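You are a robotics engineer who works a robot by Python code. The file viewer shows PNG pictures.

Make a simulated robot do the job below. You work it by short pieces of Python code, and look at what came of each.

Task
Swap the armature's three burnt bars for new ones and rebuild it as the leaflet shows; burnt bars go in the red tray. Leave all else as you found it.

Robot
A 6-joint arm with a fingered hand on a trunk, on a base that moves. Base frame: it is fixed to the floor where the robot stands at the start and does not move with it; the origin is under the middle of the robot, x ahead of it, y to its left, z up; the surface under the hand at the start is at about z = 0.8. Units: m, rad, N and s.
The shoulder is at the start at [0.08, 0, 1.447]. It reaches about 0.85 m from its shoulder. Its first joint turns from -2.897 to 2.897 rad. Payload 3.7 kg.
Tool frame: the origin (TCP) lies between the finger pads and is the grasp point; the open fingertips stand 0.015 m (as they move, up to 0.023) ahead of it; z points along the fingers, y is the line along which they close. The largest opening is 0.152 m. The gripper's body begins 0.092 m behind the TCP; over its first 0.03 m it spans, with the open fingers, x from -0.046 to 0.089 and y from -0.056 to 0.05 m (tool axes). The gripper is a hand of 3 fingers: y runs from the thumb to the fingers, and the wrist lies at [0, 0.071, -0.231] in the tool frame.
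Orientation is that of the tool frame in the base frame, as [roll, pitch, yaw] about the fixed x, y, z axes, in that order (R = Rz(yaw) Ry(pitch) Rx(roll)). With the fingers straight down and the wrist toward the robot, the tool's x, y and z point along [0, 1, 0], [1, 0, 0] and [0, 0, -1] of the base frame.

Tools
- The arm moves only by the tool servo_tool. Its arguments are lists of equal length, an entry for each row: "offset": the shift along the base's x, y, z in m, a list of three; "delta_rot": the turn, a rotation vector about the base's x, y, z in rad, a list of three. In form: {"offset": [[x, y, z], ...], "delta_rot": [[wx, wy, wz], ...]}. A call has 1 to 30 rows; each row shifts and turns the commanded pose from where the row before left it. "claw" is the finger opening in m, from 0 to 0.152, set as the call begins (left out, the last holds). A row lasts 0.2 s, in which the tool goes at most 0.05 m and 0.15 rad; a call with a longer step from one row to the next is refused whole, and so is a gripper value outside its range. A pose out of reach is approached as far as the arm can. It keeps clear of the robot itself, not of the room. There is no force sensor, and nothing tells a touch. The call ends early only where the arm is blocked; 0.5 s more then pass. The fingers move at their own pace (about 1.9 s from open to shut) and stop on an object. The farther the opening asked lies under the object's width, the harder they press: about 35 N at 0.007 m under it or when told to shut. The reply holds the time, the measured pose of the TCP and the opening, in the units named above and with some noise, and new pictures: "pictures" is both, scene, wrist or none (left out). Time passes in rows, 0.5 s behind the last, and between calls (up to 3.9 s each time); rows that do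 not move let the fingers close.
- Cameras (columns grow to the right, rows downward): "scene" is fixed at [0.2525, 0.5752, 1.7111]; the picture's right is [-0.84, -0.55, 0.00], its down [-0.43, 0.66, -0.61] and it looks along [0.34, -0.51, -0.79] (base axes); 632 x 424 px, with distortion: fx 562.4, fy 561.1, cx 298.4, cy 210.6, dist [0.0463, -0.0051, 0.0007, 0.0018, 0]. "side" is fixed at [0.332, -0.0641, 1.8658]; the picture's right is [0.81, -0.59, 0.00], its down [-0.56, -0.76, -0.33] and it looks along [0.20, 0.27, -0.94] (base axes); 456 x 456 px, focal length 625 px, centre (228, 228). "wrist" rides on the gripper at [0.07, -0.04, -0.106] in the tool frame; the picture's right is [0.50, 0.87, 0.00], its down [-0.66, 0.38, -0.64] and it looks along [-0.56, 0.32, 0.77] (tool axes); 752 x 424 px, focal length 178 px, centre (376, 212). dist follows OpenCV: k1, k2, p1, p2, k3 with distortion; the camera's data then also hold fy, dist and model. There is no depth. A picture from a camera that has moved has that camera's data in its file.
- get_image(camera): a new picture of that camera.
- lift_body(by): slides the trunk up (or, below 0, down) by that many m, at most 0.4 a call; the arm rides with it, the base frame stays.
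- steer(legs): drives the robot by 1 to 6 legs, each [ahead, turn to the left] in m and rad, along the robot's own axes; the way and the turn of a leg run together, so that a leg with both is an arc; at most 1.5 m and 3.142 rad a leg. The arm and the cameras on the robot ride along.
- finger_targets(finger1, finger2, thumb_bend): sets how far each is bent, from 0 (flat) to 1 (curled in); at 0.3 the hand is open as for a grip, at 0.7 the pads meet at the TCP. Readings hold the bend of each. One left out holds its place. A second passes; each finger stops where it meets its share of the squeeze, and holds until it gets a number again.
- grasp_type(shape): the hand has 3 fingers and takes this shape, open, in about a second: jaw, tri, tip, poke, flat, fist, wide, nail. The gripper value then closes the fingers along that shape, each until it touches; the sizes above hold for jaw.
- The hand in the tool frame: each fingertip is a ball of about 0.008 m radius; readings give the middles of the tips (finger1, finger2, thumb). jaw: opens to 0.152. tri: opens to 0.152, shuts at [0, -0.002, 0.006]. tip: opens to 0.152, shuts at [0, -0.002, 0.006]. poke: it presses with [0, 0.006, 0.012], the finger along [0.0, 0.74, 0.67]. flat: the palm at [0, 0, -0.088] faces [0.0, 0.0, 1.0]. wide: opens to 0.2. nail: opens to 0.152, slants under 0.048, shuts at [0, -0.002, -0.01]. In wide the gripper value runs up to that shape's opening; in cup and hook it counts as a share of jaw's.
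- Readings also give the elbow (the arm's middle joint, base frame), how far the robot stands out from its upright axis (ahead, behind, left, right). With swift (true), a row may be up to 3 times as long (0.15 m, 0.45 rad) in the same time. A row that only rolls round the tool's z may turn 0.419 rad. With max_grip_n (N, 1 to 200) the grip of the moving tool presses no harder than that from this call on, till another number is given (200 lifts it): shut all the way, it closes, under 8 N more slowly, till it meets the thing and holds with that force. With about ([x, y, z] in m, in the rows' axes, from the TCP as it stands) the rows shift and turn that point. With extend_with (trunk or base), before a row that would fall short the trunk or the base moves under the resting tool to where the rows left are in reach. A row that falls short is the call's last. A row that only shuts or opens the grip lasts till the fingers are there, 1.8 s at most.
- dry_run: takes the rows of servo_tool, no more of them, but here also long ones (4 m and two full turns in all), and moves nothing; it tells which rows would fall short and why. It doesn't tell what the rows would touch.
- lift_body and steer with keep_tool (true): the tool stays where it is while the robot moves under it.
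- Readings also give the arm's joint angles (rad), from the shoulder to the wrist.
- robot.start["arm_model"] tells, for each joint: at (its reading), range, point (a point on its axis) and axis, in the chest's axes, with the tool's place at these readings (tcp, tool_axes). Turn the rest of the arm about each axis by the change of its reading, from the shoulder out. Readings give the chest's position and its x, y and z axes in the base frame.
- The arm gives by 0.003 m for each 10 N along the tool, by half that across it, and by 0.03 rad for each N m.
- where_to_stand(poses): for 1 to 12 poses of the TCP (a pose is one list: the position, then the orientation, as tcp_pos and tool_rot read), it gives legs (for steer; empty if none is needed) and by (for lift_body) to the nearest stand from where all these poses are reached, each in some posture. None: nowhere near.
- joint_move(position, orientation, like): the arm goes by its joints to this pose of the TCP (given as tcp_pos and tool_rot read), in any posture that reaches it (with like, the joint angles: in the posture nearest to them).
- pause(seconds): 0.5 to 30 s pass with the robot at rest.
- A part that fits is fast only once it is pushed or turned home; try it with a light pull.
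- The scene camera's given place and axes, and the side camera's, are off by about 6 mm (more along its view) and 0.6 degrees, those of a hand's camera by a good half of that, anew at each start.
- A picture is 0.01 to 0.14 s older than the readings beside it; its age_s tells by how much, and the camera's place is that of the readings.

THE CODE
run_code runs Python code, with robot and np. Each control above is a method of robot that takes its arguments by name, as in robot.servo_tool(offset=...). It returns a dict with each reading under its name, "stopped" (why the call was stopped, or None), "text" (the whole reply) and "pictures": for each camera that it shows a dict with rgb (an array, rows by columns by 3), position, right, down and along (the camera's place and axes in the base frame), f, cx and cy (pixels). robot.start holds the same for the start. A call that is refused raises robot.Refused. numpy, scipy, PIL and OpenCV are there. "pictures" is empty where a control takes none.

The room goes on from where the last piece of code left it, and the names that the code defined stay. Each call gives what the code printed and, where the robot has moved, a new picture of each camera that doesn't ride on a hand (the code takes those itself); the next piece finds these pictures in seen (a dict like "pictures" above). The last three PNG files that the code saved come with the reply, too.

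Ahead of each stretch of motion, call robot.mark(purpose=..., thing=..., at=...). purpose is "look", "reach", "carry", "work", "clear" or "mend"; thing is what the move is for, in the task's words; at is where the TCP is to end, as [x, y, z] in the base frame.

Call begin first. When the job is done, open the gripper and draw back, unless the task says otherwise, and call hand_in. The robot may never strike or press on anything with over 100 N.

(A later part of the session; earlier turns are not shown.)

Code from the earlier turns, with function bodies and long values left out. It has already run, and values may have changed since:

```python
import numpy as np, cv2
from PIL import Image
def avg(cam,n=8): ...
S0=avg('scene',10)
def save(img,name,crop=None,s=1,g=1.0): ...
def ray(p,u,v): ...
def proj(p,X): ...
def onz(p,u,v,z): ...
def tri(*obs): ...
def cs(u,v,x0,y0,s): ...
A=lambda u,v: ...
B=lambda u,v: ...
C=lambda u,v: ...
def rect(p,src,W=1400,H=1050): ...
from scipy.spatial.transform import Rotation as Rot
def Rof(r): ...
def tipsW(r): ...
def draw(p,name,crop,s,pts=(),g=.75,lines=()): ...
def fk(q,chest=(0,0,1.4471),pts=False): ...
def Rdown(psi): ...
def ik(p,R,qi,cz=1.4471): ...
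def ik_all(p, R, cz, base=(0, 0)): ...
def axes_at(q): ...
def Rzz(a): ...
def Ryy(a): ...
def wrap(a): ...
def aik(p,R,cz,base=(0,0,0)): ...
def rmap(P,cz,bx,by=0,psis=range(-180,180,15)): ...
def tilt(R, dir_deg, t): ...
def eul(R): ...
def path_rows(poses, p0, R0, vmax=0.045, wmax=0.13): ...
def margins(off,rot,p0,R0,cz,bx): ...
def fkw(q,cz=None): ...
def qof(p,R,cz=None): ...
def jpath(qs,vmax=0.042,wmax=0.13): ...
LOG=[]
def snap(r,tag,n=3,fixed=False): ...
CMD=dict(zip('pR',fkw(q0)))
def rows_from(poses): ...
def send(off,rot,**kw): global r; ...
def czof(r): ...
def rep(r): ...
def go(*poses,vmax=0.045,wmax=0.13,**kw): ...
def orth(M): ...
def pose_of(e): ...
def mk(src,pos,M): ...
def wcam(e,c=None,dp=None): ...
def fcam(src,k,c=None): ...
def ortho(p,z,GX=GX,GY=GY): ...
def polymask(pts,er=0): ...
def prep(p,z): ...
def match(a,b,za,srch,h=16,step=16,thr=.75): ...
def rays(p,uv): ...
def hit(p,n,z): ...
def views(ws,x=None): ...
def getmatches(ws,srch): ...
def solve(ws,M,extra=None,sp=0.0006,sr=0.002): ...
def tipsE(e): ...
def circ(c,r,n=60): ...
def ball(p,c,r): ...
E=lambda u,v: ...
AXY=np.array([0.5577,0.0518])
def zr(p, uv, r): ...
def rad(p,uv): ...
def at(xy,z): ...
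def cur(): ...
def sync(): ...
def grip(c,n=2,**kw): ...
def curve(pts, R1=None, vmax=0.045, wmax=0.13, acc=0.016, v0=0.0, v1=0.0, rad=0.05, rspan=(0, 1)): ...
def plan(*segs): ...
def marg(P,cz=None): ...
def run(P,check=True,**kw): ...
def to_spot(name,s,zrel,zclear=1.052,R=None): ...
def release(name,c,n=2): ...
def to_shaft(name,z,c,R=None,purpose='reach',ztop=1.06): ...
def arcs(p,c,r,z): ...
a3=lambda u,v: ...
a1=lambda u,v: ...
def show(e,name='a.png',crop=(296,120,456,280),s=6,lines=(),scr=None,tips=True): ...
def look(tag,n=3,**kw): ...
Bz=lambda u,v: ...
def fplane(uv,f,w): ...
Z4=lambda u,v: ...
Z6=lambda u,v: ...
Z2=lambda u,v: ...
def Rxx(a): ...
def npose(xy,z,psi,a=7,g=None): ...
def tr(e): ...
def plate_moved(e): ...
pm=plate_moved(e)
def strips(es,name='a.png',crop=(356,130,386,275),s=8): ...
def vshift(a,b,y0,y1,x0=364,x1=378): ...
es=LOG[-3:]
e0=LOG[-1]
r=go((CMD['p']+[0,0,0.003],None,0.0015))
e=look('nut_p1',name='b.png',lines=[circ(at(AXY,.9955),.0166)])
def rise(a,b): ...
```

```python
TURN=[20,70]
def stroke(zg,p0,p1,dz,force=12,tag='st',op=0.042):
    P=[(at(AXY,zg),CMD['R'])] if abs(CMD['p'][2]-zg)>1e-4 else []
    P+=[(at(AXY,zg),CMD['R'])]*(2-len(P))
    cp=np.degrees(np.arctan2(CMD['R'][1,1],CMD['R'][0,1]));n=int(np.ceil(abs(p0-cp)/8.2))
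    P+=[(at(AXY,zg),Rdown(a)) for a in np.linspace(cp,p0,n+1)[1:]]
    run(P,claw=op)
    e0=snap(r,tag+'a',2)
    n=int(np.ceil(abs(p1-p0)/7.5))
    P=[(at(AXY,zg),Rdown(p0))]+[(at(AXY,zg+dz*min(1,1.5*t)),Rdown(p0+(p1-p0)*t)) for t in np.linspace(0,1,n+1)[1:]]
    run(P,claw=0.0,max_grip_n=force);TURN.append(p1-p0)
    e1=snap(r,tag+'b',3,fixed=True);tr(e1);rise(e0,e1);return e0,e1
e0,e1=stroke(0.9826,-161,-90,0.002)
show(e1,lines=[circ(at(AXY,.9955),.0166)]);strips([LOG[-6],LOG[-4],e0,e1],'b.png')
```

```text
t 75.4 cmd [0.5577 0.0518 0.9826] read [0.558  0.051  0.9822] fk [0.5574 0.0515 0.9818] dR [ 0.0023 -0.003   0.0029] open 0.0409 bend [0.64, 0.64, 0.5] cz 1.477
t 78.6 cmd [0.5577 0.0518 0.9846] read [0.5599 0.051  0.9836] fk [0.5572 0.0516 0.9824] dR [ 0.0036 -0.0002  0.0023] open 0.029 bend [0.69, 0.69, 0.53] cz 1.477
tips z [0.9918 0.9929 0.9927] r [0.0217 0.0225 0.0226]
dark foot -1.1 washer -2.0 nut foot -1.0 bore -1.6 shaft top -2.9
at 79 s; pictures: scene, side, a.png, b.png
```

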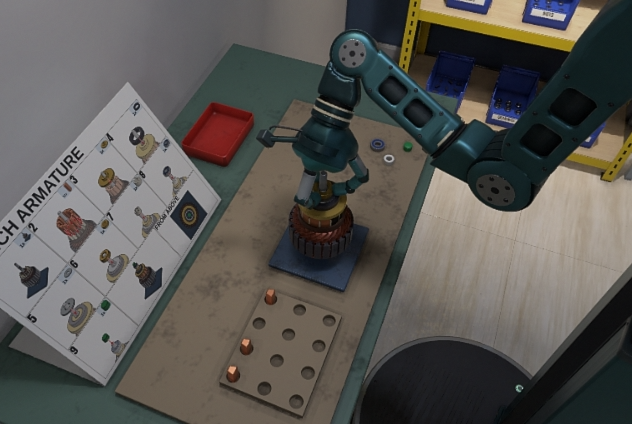

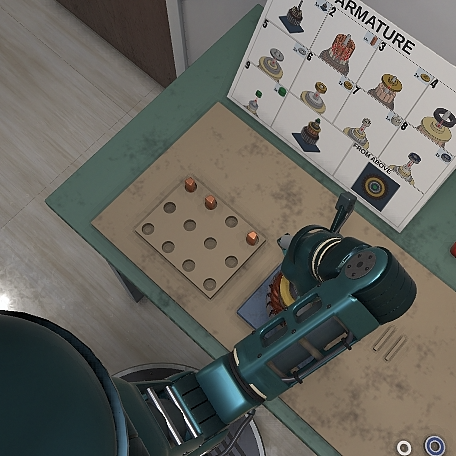

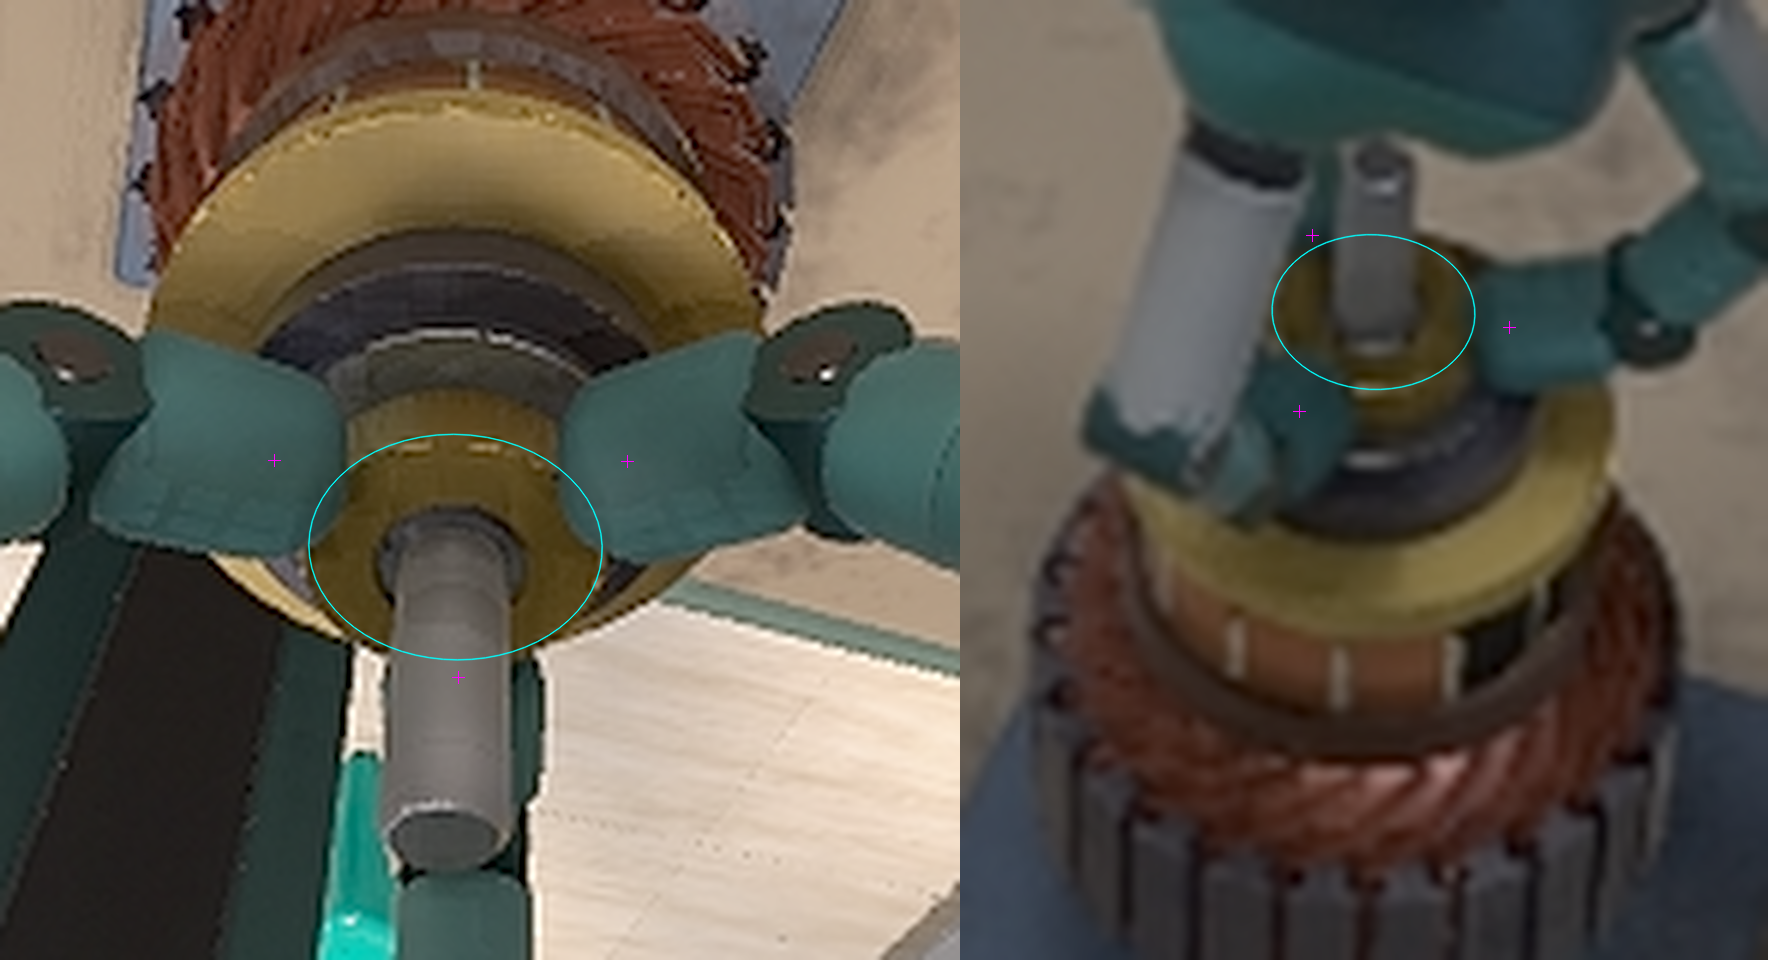

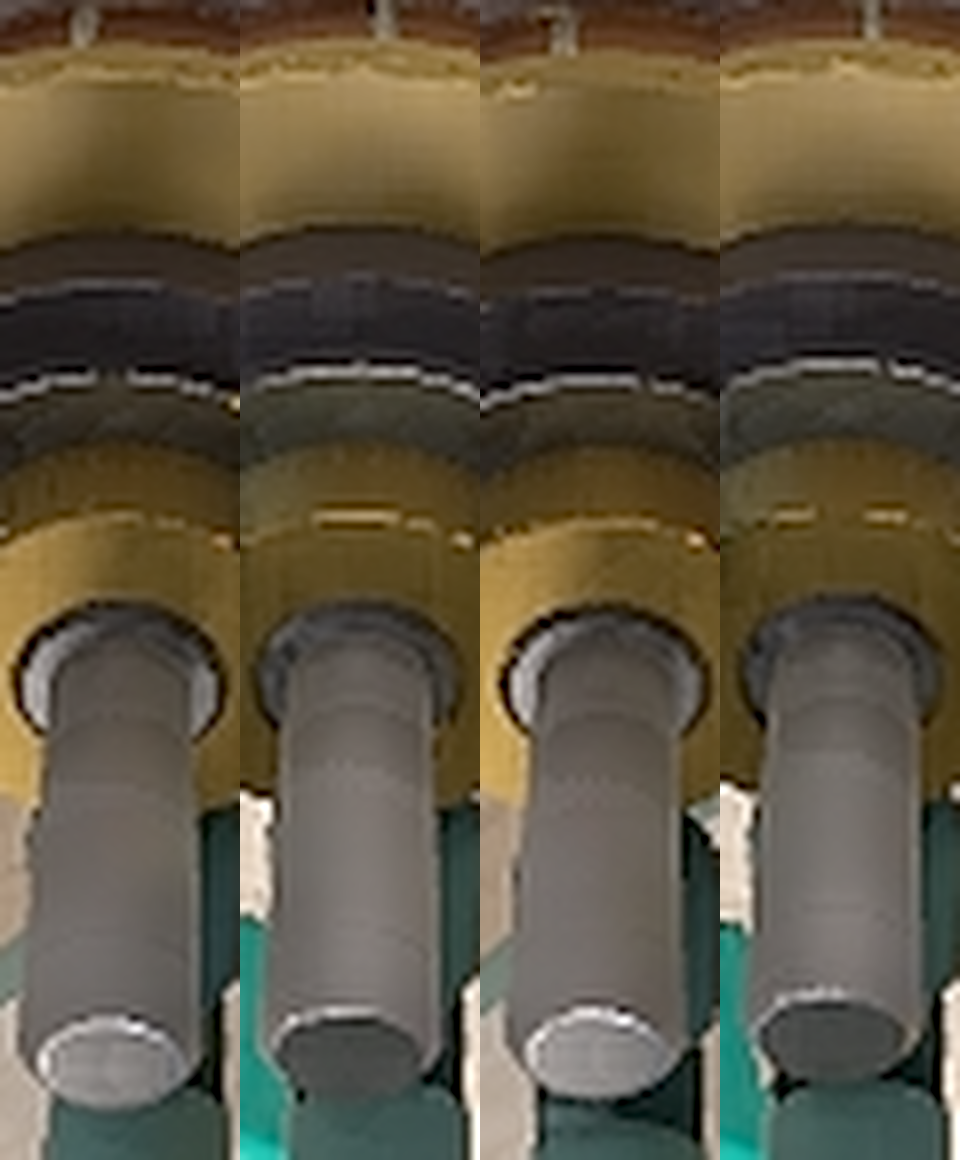

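```python
zg=0.9826
for k in range(3):
    zg+=0.0005
    e0,e1=stroke(zg,-161,-89,0.003)
    lag=CMD['p'][2]-cur()[0][2];print('--- stroke',len(TURN),'total',sum(TURN),'lag',round(lag,4))
    if lag<0.0014 or r['opening']<0.026: break
show(e1,lines=[circ(at(AXY,.9955),.0166)]);strips([x for x in LOG if x['tag'] in('nut_t3','stb')],'b.png')
```

```text
t 81.3 cmd [0.5577 0.0518 0.9831] read [0.5596 0.0507 0.9832] fk [0.5582 0.0515 0.9827] dR [-0.0014 -0.0021  0.0029] open 0.0411 bend [0.64, 0.64, 0.51] cz 1.477
t 84.8 cmd [0.5577 0.0518 0.9861] read [0.5604 0.0517 0.9846] fk [0.5581 0.051  0.9843] dR [-0.0014 -0.0055  0.0012] open 0.0281 bend [0.69, 0.69, 0.54] cz 1.477
tips z [0.9946 0.9943 0.9947] r [0.0214 0.0222 0.0228]
dark foot -1.1 washer -2.0 nut foot -1.1 bore -1.6 shaft top -3.0
--- stroke 4 total 233 lag 0.0018
t 87.5 cmd [0.5577 0.0518 0.9836] read [0.5594 0.0523 0.9843] fk [0.5587 0.0522 0.9831] dR [ 0.0039 -0.0038 -0.0013] open 0.0411 bend [0.64, 0.63, 0.5] cz 1.477
t 90.5 cmd [0.5577 0.0518 0.9866] read [0.5598 0.0509 0.9846] fk [0.5574 0.0515 0.9845] dR [ 0.0006 -0.0035  0.0043] open 0.0288 bend [0.69, 0.69, 0.54] cz 1.477
tips z [0.995  0.9942 0.9952] r [0.022  0.0225 0.0228]
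dark foot -2.0 washer -2.7 nut foot -1.1 bore -1.6 shaft top -3.1
--- stroke 5 total 305 lag 0.0021
t 93.2 cmd [0.5577 0.0518 0.9841] read [0.5594 0.0509 0.9843] fk [0.5577 0.0514 0.9839] dR [-0.0004 -0.0014 -0.0011] open 0.0403 bend [0.63, 0.63, 0.5] cz 1.477
t 96.2 cmd [0.5577 0.0518 0.9871] read [0.5585 0.0508 0.9854] fk [0.5578 0.0517 0.9851] dR [ 0.0016 -0.007  -0.0027] open 0.0284 bend [0.69, 0.69, 0.54] cz 1.477
tips z [0.9959 0.9952 0.9947] r [0.0211 0.0218 0.0234]
dark foot -1.8 washer -2.0 nut foot -1.7 bore -1.9 shaft top -3.6
--- stroke 6 total 377 lag 0.002
at 96 s; pictures: scene, side, a.png, b.png
```

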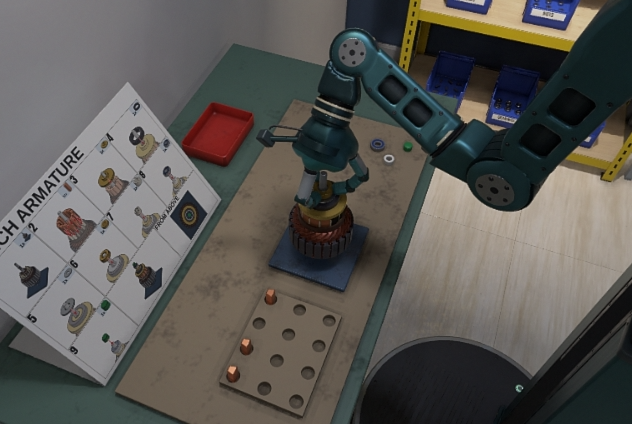

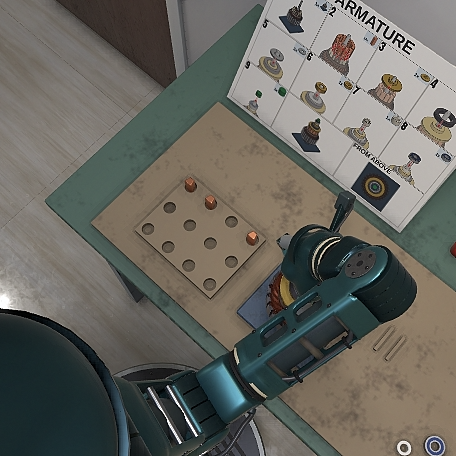

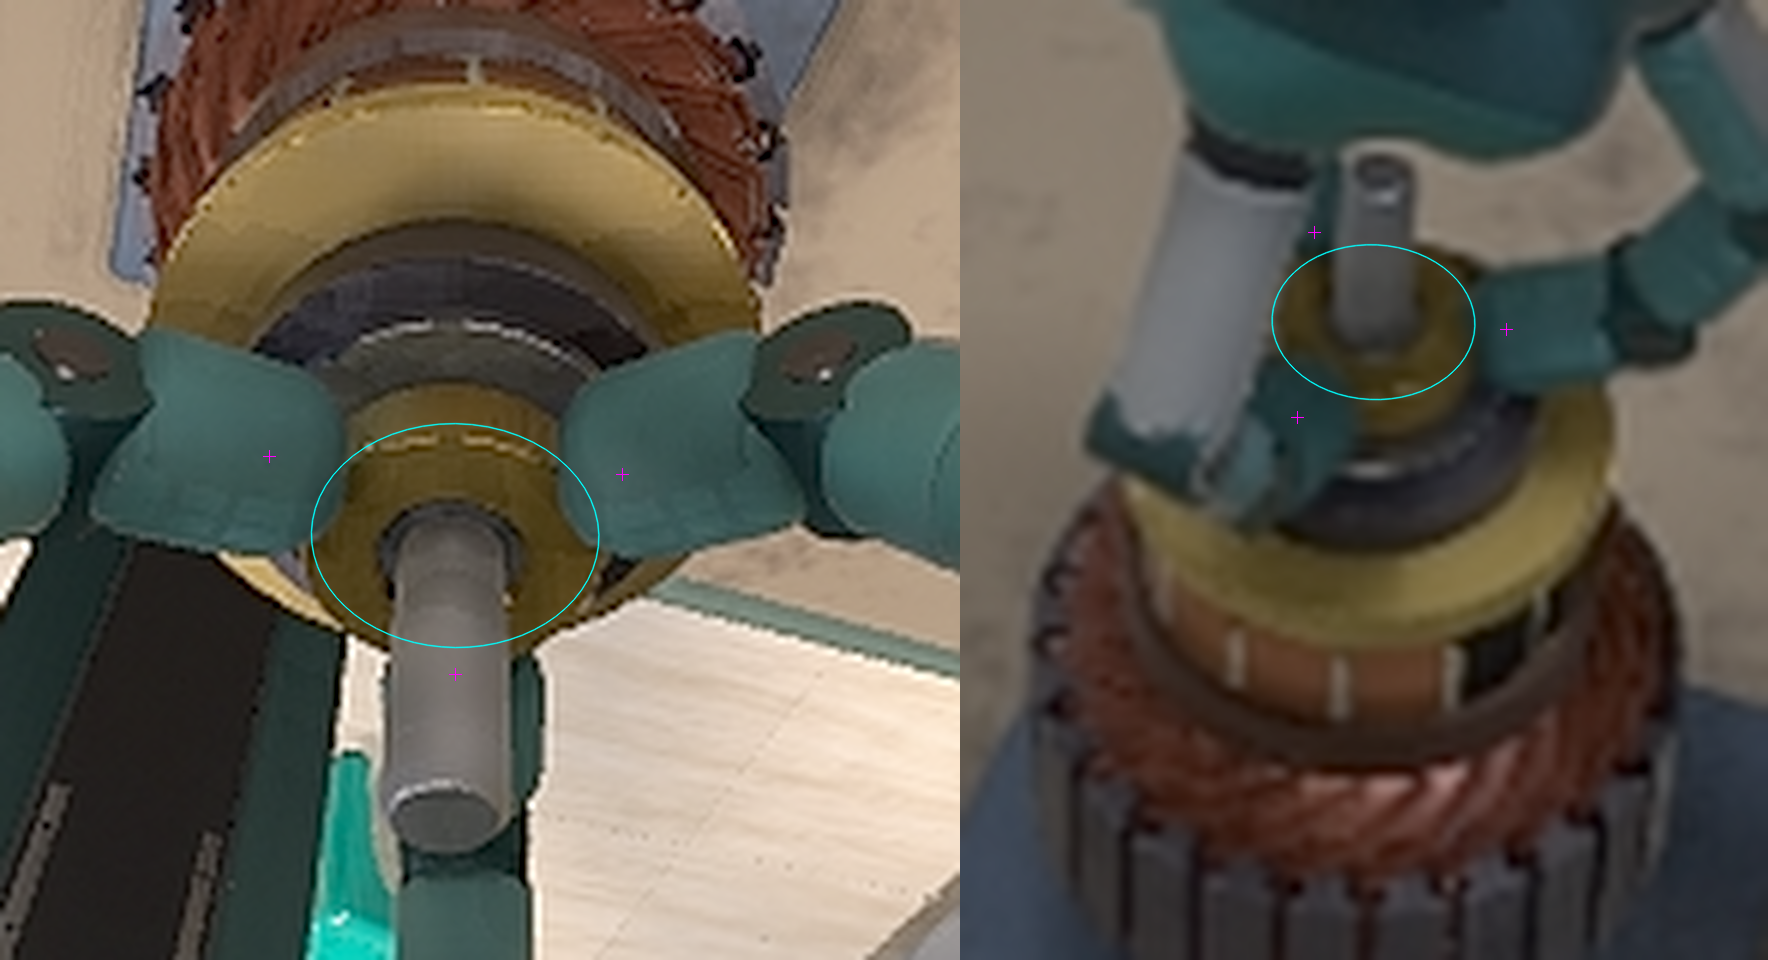

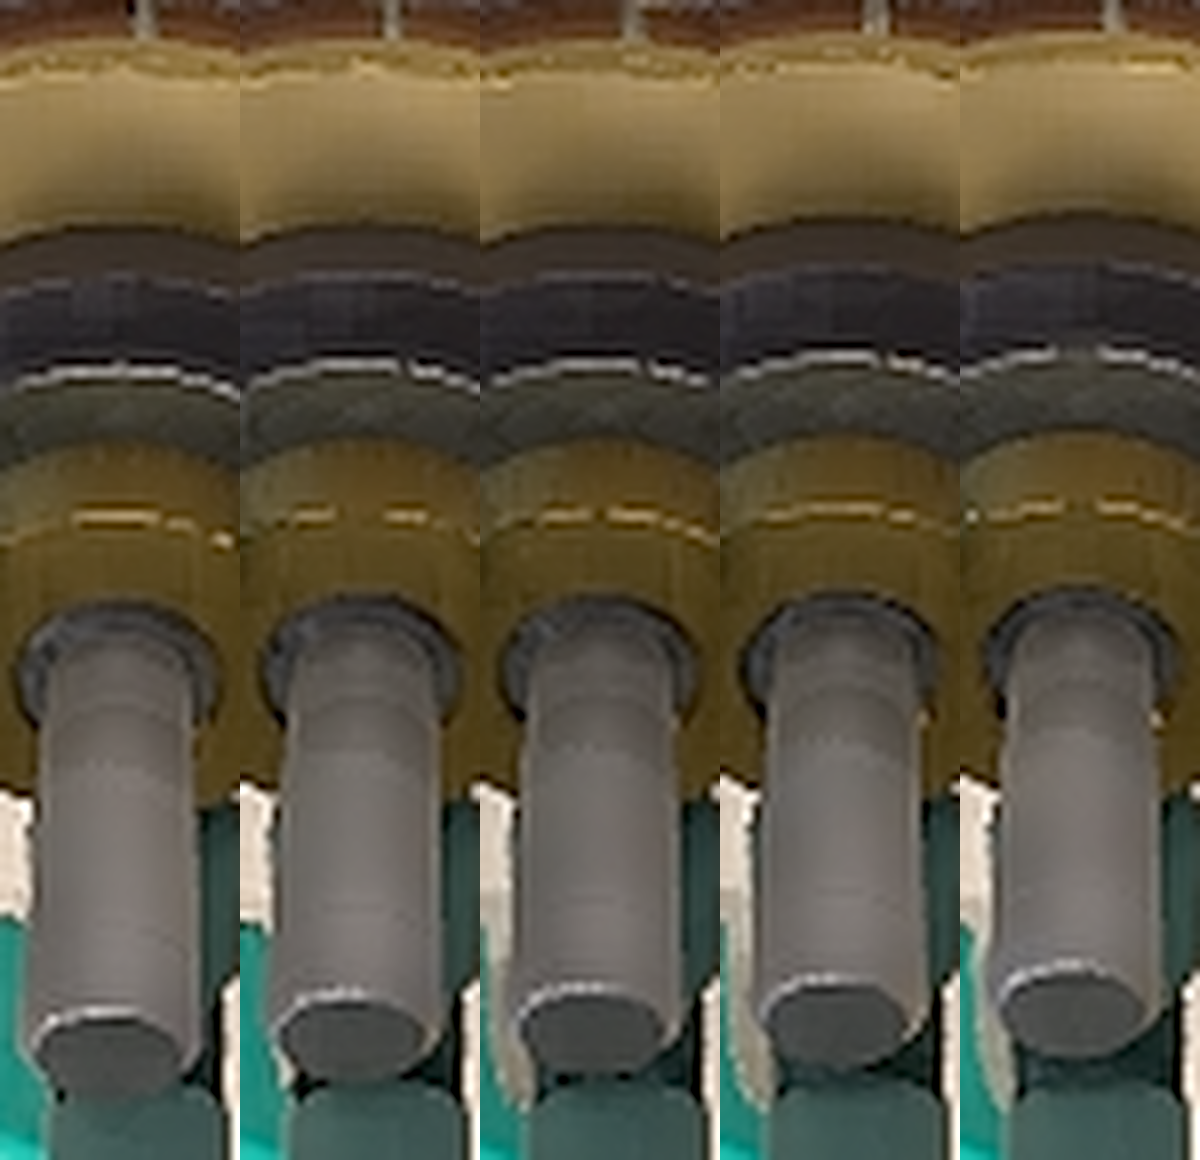

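```python
def nut_foot(e):
    c=wcam(e);u=int(round(proj(c,at(AXY,0.985))[0]));col=e['w']['f32'][:,u-2:u+3].mean(1)
    ye=(col[:,0]-col[:,2])/(col.sum(1)+1);L=col.sum(1)
    d=c['position'][:2]-AXY;d/=np.linalg.norm(d)
    def edge(sig,v0,w,sgn):
        g=sgn*np.gradient(sig);a=int(v0-w);k=a+np.argmax(g[a:a+2*w+1]);ww=np.clip(g[k-1:k+2],0,None);return k+(ww*[-1,0,1]).sum()/ww.sum()
    v1=proj(c,at(AXY+d*.0286,0.970))[1];a=edge(L,v1,4,-1)
    v2=proj(c,at(AXY+d*.0166,0.989))[1];b=edge(ye,v2+2,8,1)
    return zr(c,(u,b-(a-v1)*1.1),.0166)[2]
print([(x['tag'],round(nut_foot(x),4)) for x in LOG if x['tag'] in('nail1b','nail2','nail4','nut_t2','nut_t3','sta','stb')])
```

```text
[('nail1b', np.float64(0.9932)), ('nail2', np.float64(0.9866)), ('nail4', np.float64(0.9842)), ('nut_t2', np.float64(0.9933)), ('nut_t3', np.float64(0.9945)), ('sta', np.float64(0.9839)), ('stb', np.float64(0.9859)), ('sta', np.float64(0.9982)), ('stb', np.float64(0.9861)), ('sta', np.float64(0.9848)), ('stb', np.float64(0.9861)), ('sta', np.float64(0.9952)), ('stb', np.float64(0.9864))]
at 96 s; pictures: none, as the robot has not moved
```

```python
def nut_foot(e):
    c=wcam(e);u=int(round(proj(c,at(AXY,0.985))[0]));col=e['w']['f32'][:,u-2:u+3].mean(1)
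    ye=(col[:,0]-col[:,2])/(col.sum(1)+1);L=col.sum(1)
    d=c['position'][:2]-AXY;d/=np.linalg.norm(d)
    v1=proj(c,at(AXY+d*.0286,0.970))[1];g=-np.gradient(L);a=int(v1-4);k=a+np.argmax(g[a:a+9]);ww=np.clip(g[k-1:k+2],0,None);a=k+(ww*[-1,0,1]).sum()/ww.sum()
    v2=int(proj(c,at(AXY+d*.0166,0.9855))[1]+a-v1);lo=ye[v2-5:v2-2].min();hi=ye[v2+3:v2+14].max();th=lo+.5*(hi-lo)
    k=v2-3
    while ye[k+1]<th:k+=1
    b=k+(th-ye[k])/(ye[k+1]-ye[k])
    return zr(c,(u,b-(a-v1)*1.1),.0166)[2]
print([(x['tag'],round(float(nut_foot(x)),4)) for x in LOG if x['tag'] in('nail1b','nail2','nail4','nut_t2','nut_t3','sta','stb')])
zg=0.9836
for k in range(3):
    zg+=0.0003
    e0,e1=stroke(zg,-162,-88,0.003)
    lag=CMD['p'][2]-cur()[0][2];print('--- stroke',len(TURN),'total',sum(TURN),'lag',round(lag,4),'foot',round(nut_foot(e0),4),round(nut_foot(e1),4))
    if lag<0.0012 or r['opening']<0.026: break
show(e1,lines=[circ(at(AXY,.9955),.0166)]);strips([x for x in LOG if x['tag'] in('nut_t3','stb')][-7:],'b.png',s=7)
```

```text
[('nail1b', 0.9874), ('nail2', 0.9871), ('nail4', 0.9851), ('nut_t2', 0.9862), ('nut_t3', 0.9874), ('sta', 0.9847), ('stb', 0.9863), ('sta', 0.9874), ('stb', 0.9872), ('sta', 0.9854), ('stb', 0.9882), ('sta', 0.9893), ('stb', 0.9868)]
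t 98.7 cmd [0.5577 0.0518 0.9839] read [0.5588 0.0511 0.9844] fk [0.5578 0.0513 0.9833] dR [ 0.0046  0.001  -0.004 ] open 0.0413 bend [0.63, 0.63, 0.5] cz 1.477
t 102.2 cmd [0.5577 0.0518 0.9869] read [0.5595 0.0509 0.986 ] fk [0.558  0.0513 0.9845] dR [-0.0021  0.0001  0.0054] open 0.0285 bend [0.69, 0.68, 0.53] cz 1.477
tips z [0.9942 0.995  0.9949] r [0.0214 0.0218 0.0235]
dark foot -1.5 washer -2.0 nut foot -1.1 bore -0.8 shaft top -3.9
--- stroke 7 total 451 lag 0.0024 foot 0.9888 0.9868
t 105.0 cmd [0.5577 0.0518 0.9842] read [0.5591 0.0515 0.985 ] fk [0.5582 0.0515 0.9834] dR [-0.0011 -0.0014 -0.0031] open 0.0418 bend [0.63, 0.64, 0.5] cz 1.477
t 108.3 cmd [0.5577 0.0518 0.9872] read [0.5598 0.0513 0.9851] fk [0.5578 0.0512 0.9852] dR [-0.0026 -0.0008  0.0045] open 0.0299 bend [0.69, 0.68, 0.53] cz 1.477
tips z [0.9947 0.9951 0.9968] r [0.0223 0.024  0.0232]
dark foot -2.0 washer -2.1 nut foot -1.8 bore -1.0 shaft top -3.1
--- stroke 8 total 525 lag 0.002 foot 0.9868 0.9898
t 111.2 cmd [0.5577 0.0518 0.9845] read [0.559  0.0512 0.9846] fk [0.5583 0.0507 0.9834] dR [-0.0023 -0.0018 -0.0036] open 0.0399 bend [0.63, 0.64, 0.5] cz 1.477
t 114.3 cmd [0.5577 0.0518 0.9875] read [0.56   0.0524 0.9854] fk [0.5581 0.0514 0.9852] dR [-0.0032 -0.0028  0.006 ] open 0.0277 bend [0.7, 0.68, 0.54] cz 1.477
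tips z [0.9955 0.9953 0.9953] r [0.0212 0.0222 0.0229]
dark foot -2.8 washer -2.4 nut foot -2.0 bore -2.0 shaft top -3.2
--- stroke 9 total 599 lag 0.0023 foot 0.9872 0.9901
at 114 s; pictures: scene, side, a.png, b.png
```

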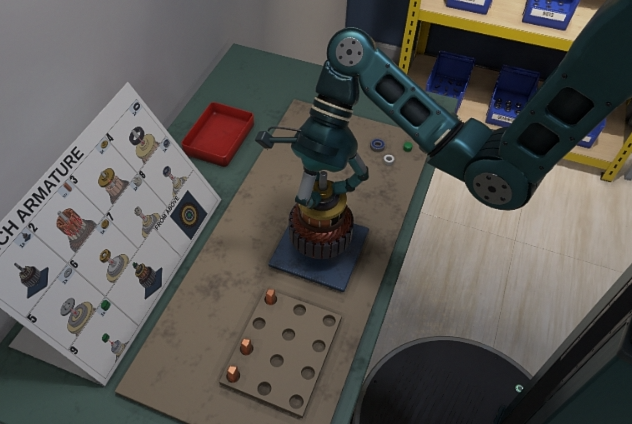

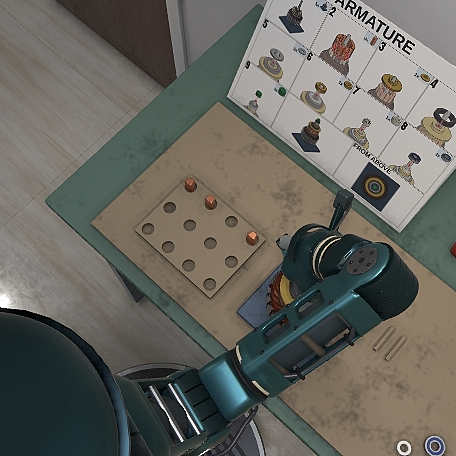

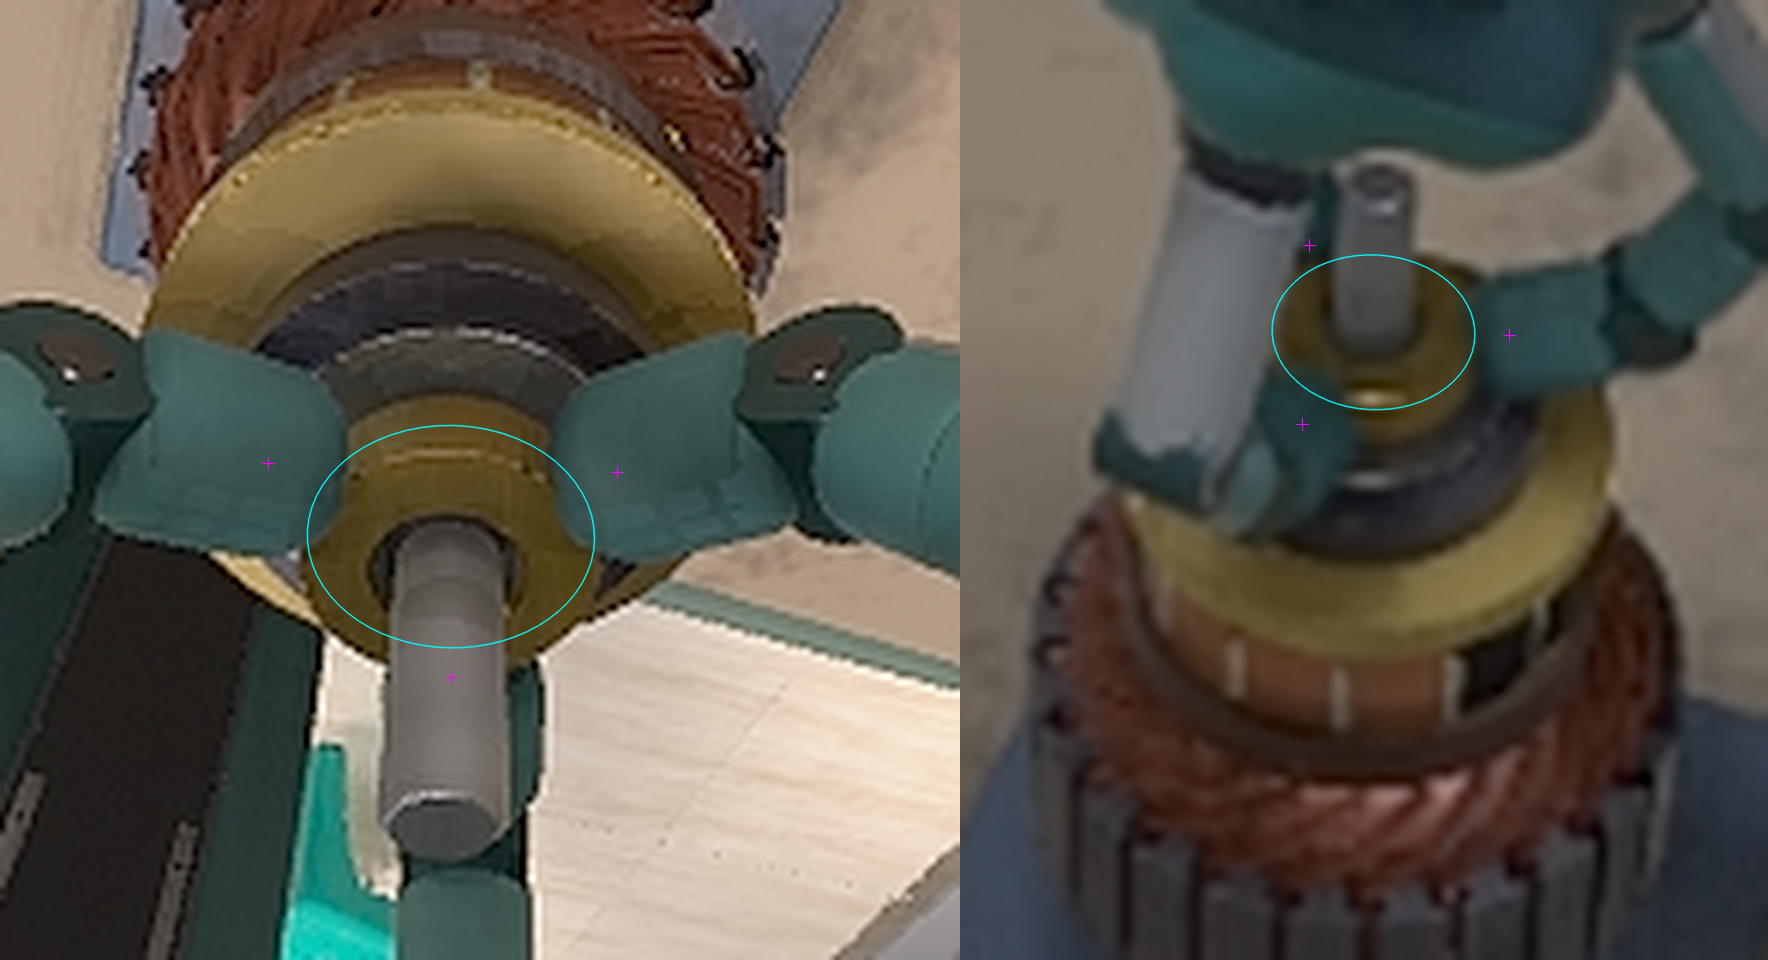

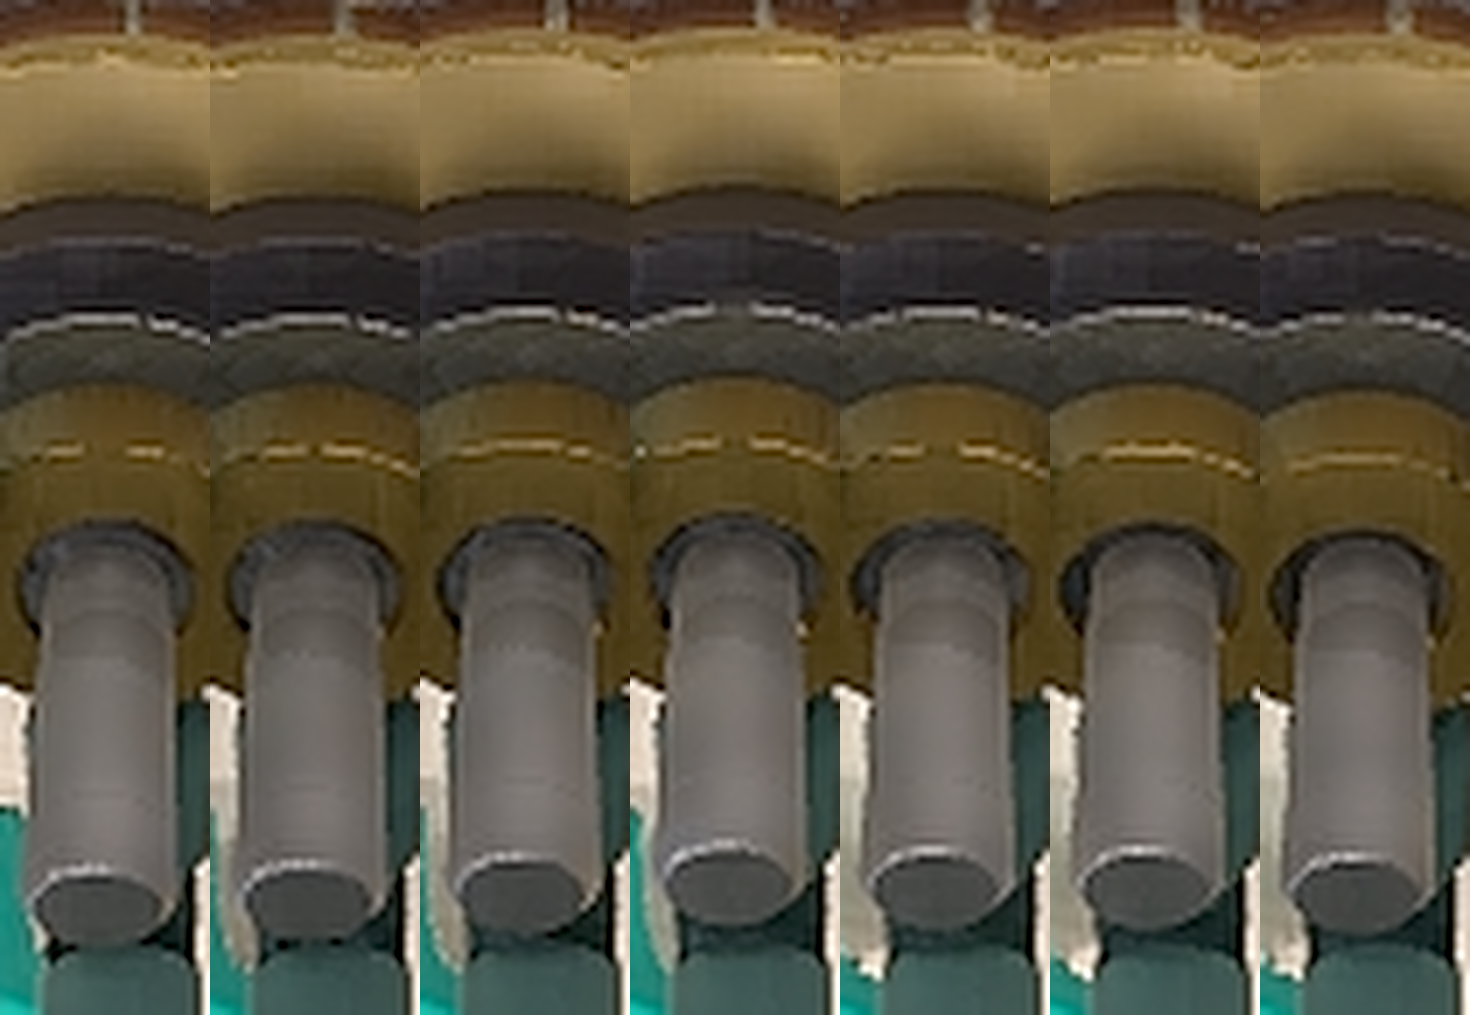

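```python
zg=0.9852
for k in range(3):
    zg+=0.0005
    e0,e1=stroke(zg,-162,-88,0.003)
    lag=CMD['p'][2]-cur()[0][2];print('--- stroke',len(TURN),'total',sum(TURN),'lag',round(lag,4),'foot',round(nut_foot(e0),4),round(nut_foot(e1),4))
    if lag<0.0013 or r['opening']<0.026: break
show(e1,lines=[circ(at(AXY,.9955),.0166)]);strips([x for x in LOG if x['tag'] in('nut_t3','stb')][-5:],'b.png',s=7)
```

```text
t 117.1 cmd [0.5577 0.0518 0.9857] read [0.5597 0.0517 0.986 ] fk [0.5584 0.0518 0.9847] dR [ 0.0074 -0.003  -0.0017] open 0.0414 bend [0.63, 0.63, 0.5] cz 1.477
t 120.2 cmd [0.5577 0.0518 0.9887] read [0.5592 0.0517 0.9869] fk [0.5574 0.0515 0.9863] dR [-0.003  -0.0026  0.0017] open 0.0279 bend [0.69, 0.69, 0.54] cz 1.477
tips z [0.9965 0.9959 0.9959] r [0.0225 0.0224 0.023 ]
dark foot -2.1 washer -3.0 nut foot -2.2 bore -2.2 shaft top -4.1
--- stroke 10 total 673 lag 0.0024 foot 0.9878 0.9902
t 123.0 cmd [0.5577 0.0518 0.9862] read [0.5587 0.0517 0.9865] fk [0.5586 0.051  0.986 ] dR [ 0.0025 -0.0017 -0.0007] open 0.0409 bend [0.64, 0.64, 0.5] cz 1.477
t 126.0 cmd [0.5577 0.0518 0.9892] read [0.5596 0.0516 0.9873] fk [0.5581 0.0517 0.9866] dR [ 0.0025 -0.0007 -0.0004] open 0.0293 bend [0.7, 0.69, 0.53] cz 1.477
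tips z [0.9979 0.9968 0.9961] r [0.0229 0.0222 0.0245]
dark foot -1.1 washer -2.0 nut foot -1.0 bore -0.9 shaft top -1.7
--- stroke 11 total 747 lag 0.0026 foot 0.9881 0.9886
t 128.9 cmd [0.5577 0.0518 0.9867] read [0.5589 0.0521 0.9869] fk [0.5583 0.0519 0.9859] dR [-0.0012 -0.0057  0.0004] open 0.041 bend [0.63, 0.64, 0.5] cz 1.477
t 131.9 cmd [0.5577 0.0518 0.9897] read [0.5596 0.0519 0.988 ] fk [0.5575 0.052  0.9868] dR [ 0.0006 -0.0038  0.0023] open 0.0289 bend [0.69, 0.69, 0.54] cz 1.477
tips z [0.9969 0.997  0.9971] r [0.0206 0.0225 0.0238]
dark foot -2.0 washer -2.1 nut foot -1.8 bore -1.4 shaft top -0.9
--- stroke 12 total 821 lag 0.0029 foot 0.9886 0.9886
at 132 s; pictures: scene, side, a.png, b.png
```

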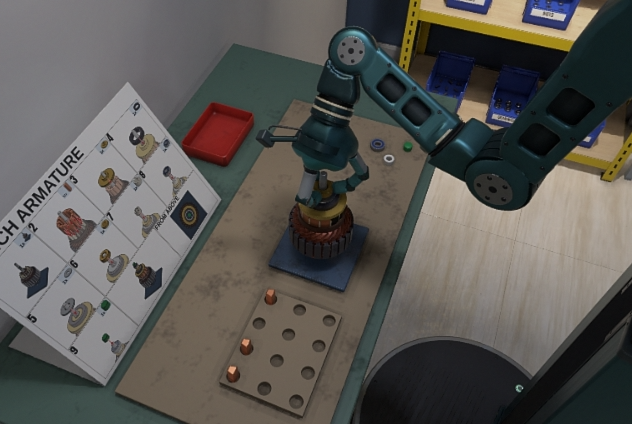

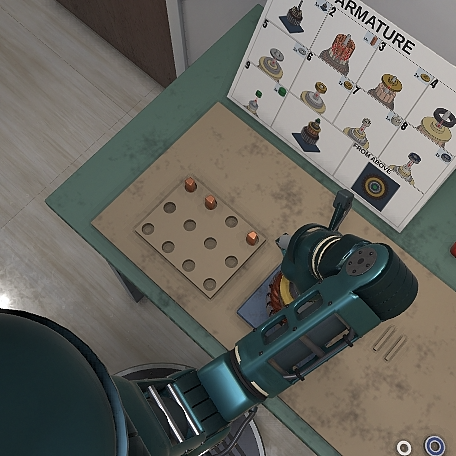

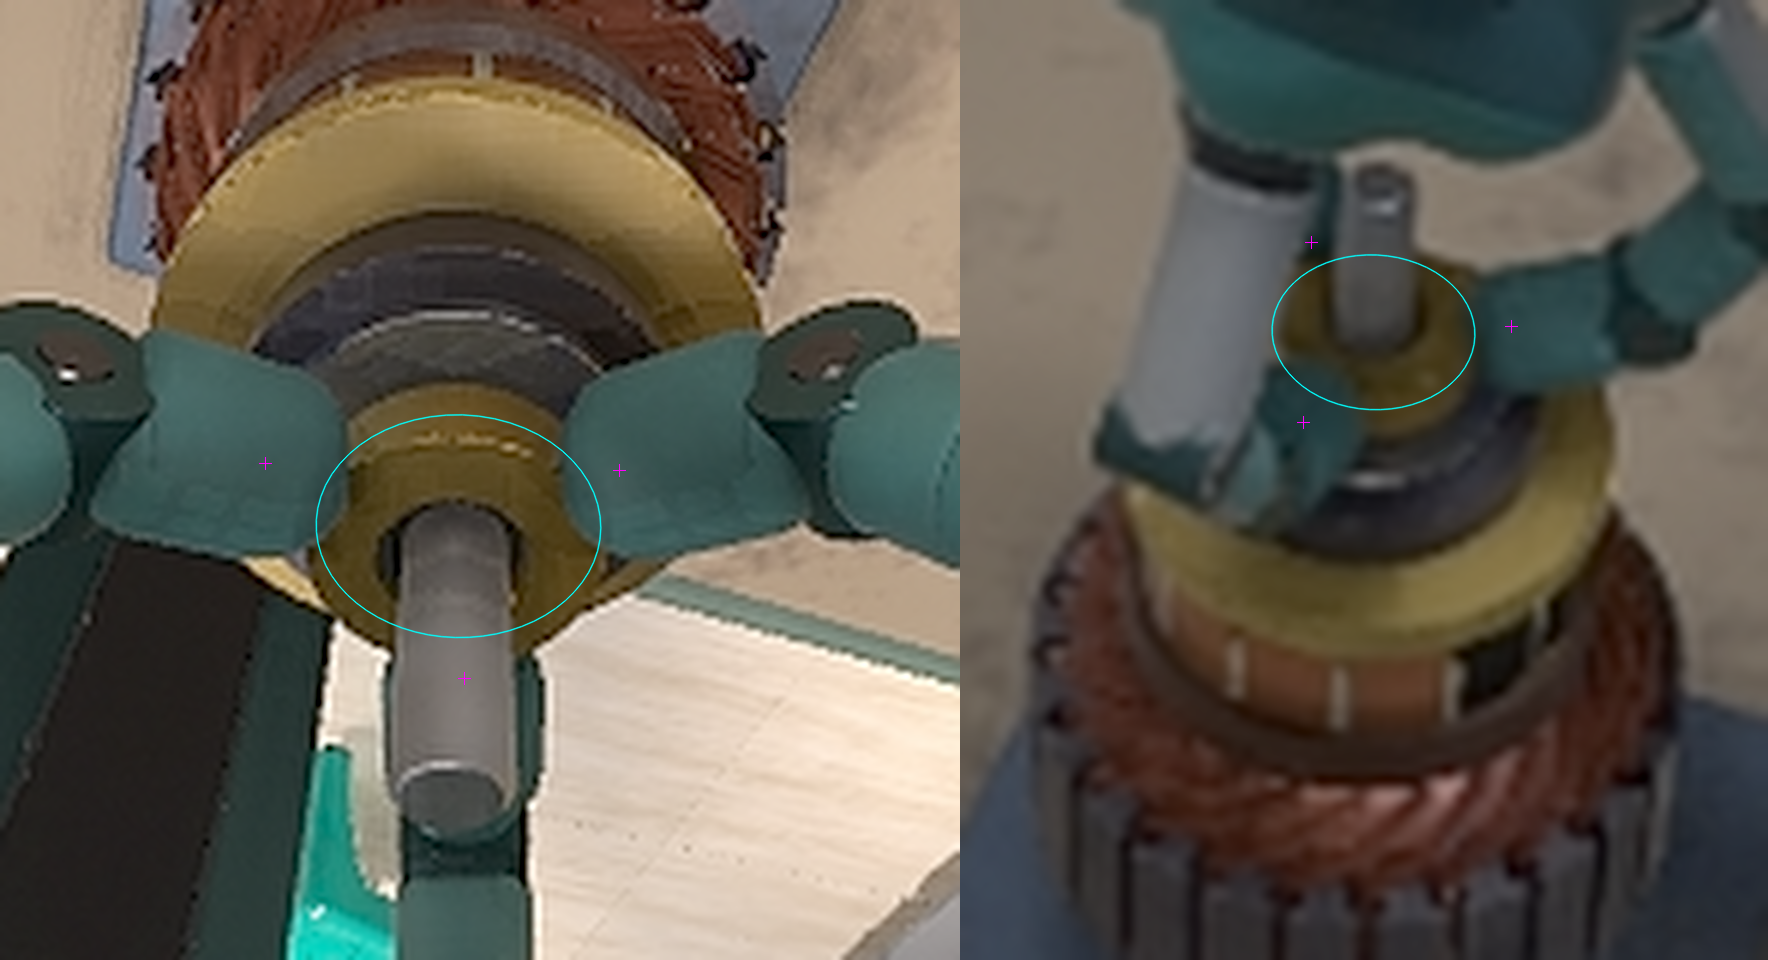

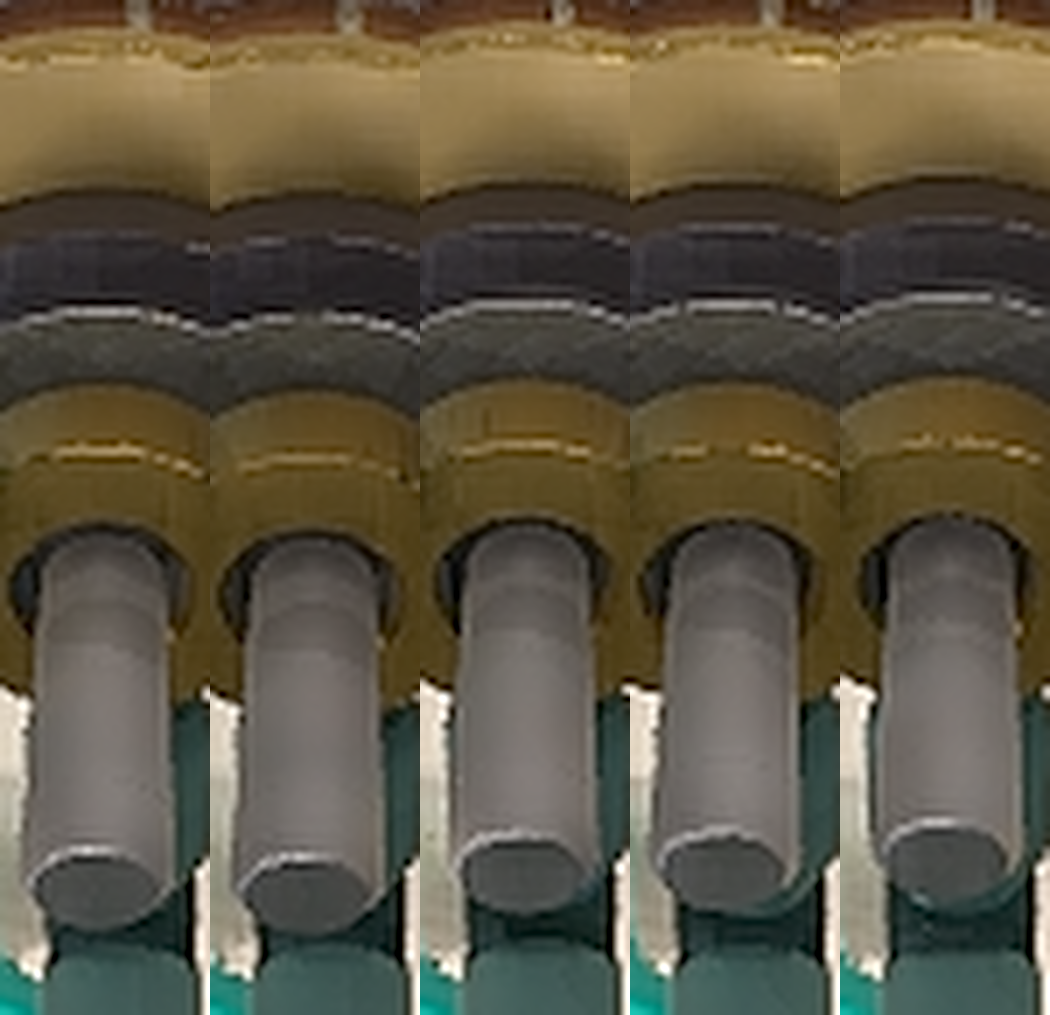

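```python
def psi_now(): return np.degrees(np.arctan2(CMD['R'][1,1],CMD['R'][0,1]))
def rollrows(a,n): return [[0,0,0]]*n,[[0,0,np.radians(a)/n]]*n
QUIET=[False]
_rep=rep
def rep(r):
    if not QUIET[0]: _rep(r)
def stroke(zg,p0,p1,dz,force=12,tag='st',op=0.042,n=6):
    QUIET[0]=True
    o,w=rollrows(p0-psi_now(),n)
    send([(at(AXY,zg)-CMD['p']).tolist(),[0,0,0]]+o,[[0,0,0]]*2+w,claw=op)
    e0=snap(r,tag+'a',2);z0=cur()[0][2]
    o,w=rollrows(p1-p0,n)
    send([[0,0,0],[0,0,dz]]+o,[[0,0,0]]*2+w,claw=0.0,max_grip_n=force);TURN.append(p1-p0)
    e1=snap(r,tag+'b',2,fixed=True);QUIET[0]=False
    p,R=cur();T=tipsE(e1)
    print('stroke',len(TURN),'total',sum(TURN),'t',r['clock'],'z0',round(z0,4),'fk',p,'lag',round(CMD['p'][2]-p[2],4),'dRz',round(Rot.from_matrix(R@CMD['R'].T).as_rotvec()[2],4),'open',r['opening'],'foot',round(nut_foot(e0),4),round(nut_foot(e1),4),r['stopped'])
    return e0,e1
zg=0.9855
for k in range(5):
    zg+=0.0003
    e0,e1=stroke(zg,-162,-88,0.003)
    if CMD['p'][2]-cur()[0][2]<0.0013 or r['opening']<0.026 or r['stopped']: break
show(e1,lines=[circ(at(AXY,.9955),.0166)]);strips([x for x in LOG if x['tag'] in('nut_t3','stb')][-6:],'b.png',s=7)
```

```text
stroke 13 total 895 t 136.3 z0 0.9849 fk [0.5572 0.0512 0.9868] lag 0.002 dRz 0.0053 open 0.0285 foot 0.9877 0.9908 None
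stroke 14 total 969 t 140.8 z0 0.9845 fk [0.5574 0.0511 0.9871] lag 0.002 dRz 0.0013 open 0.0286 foot 0.9888 0.9895 None
stroke 15 total 1043 t 145.3 z0 0.9854 fk [0.5582 0.0515 0.9877] lag 0.0017 dRz 0.0067 open 0.0284 foot 0.9893 0.9905 None
stroke 16 total 1117 t 149.9 z0 0.9858 fk [0.5576 0.0507 0.9877] lag 0.002 dRz 0.0006 open 0.0291 foot 0.9895 0.9921 None
stroke 17 total 1191 t 155.0 z0 0.9866 fk [0.5569 0.0514 0.9881] lag 0.0019 dRz -0.0002 open 0.0285 foot 0.9908 0.9915 None
at 155 s; pictures: scene, side, a.png, b.png
```

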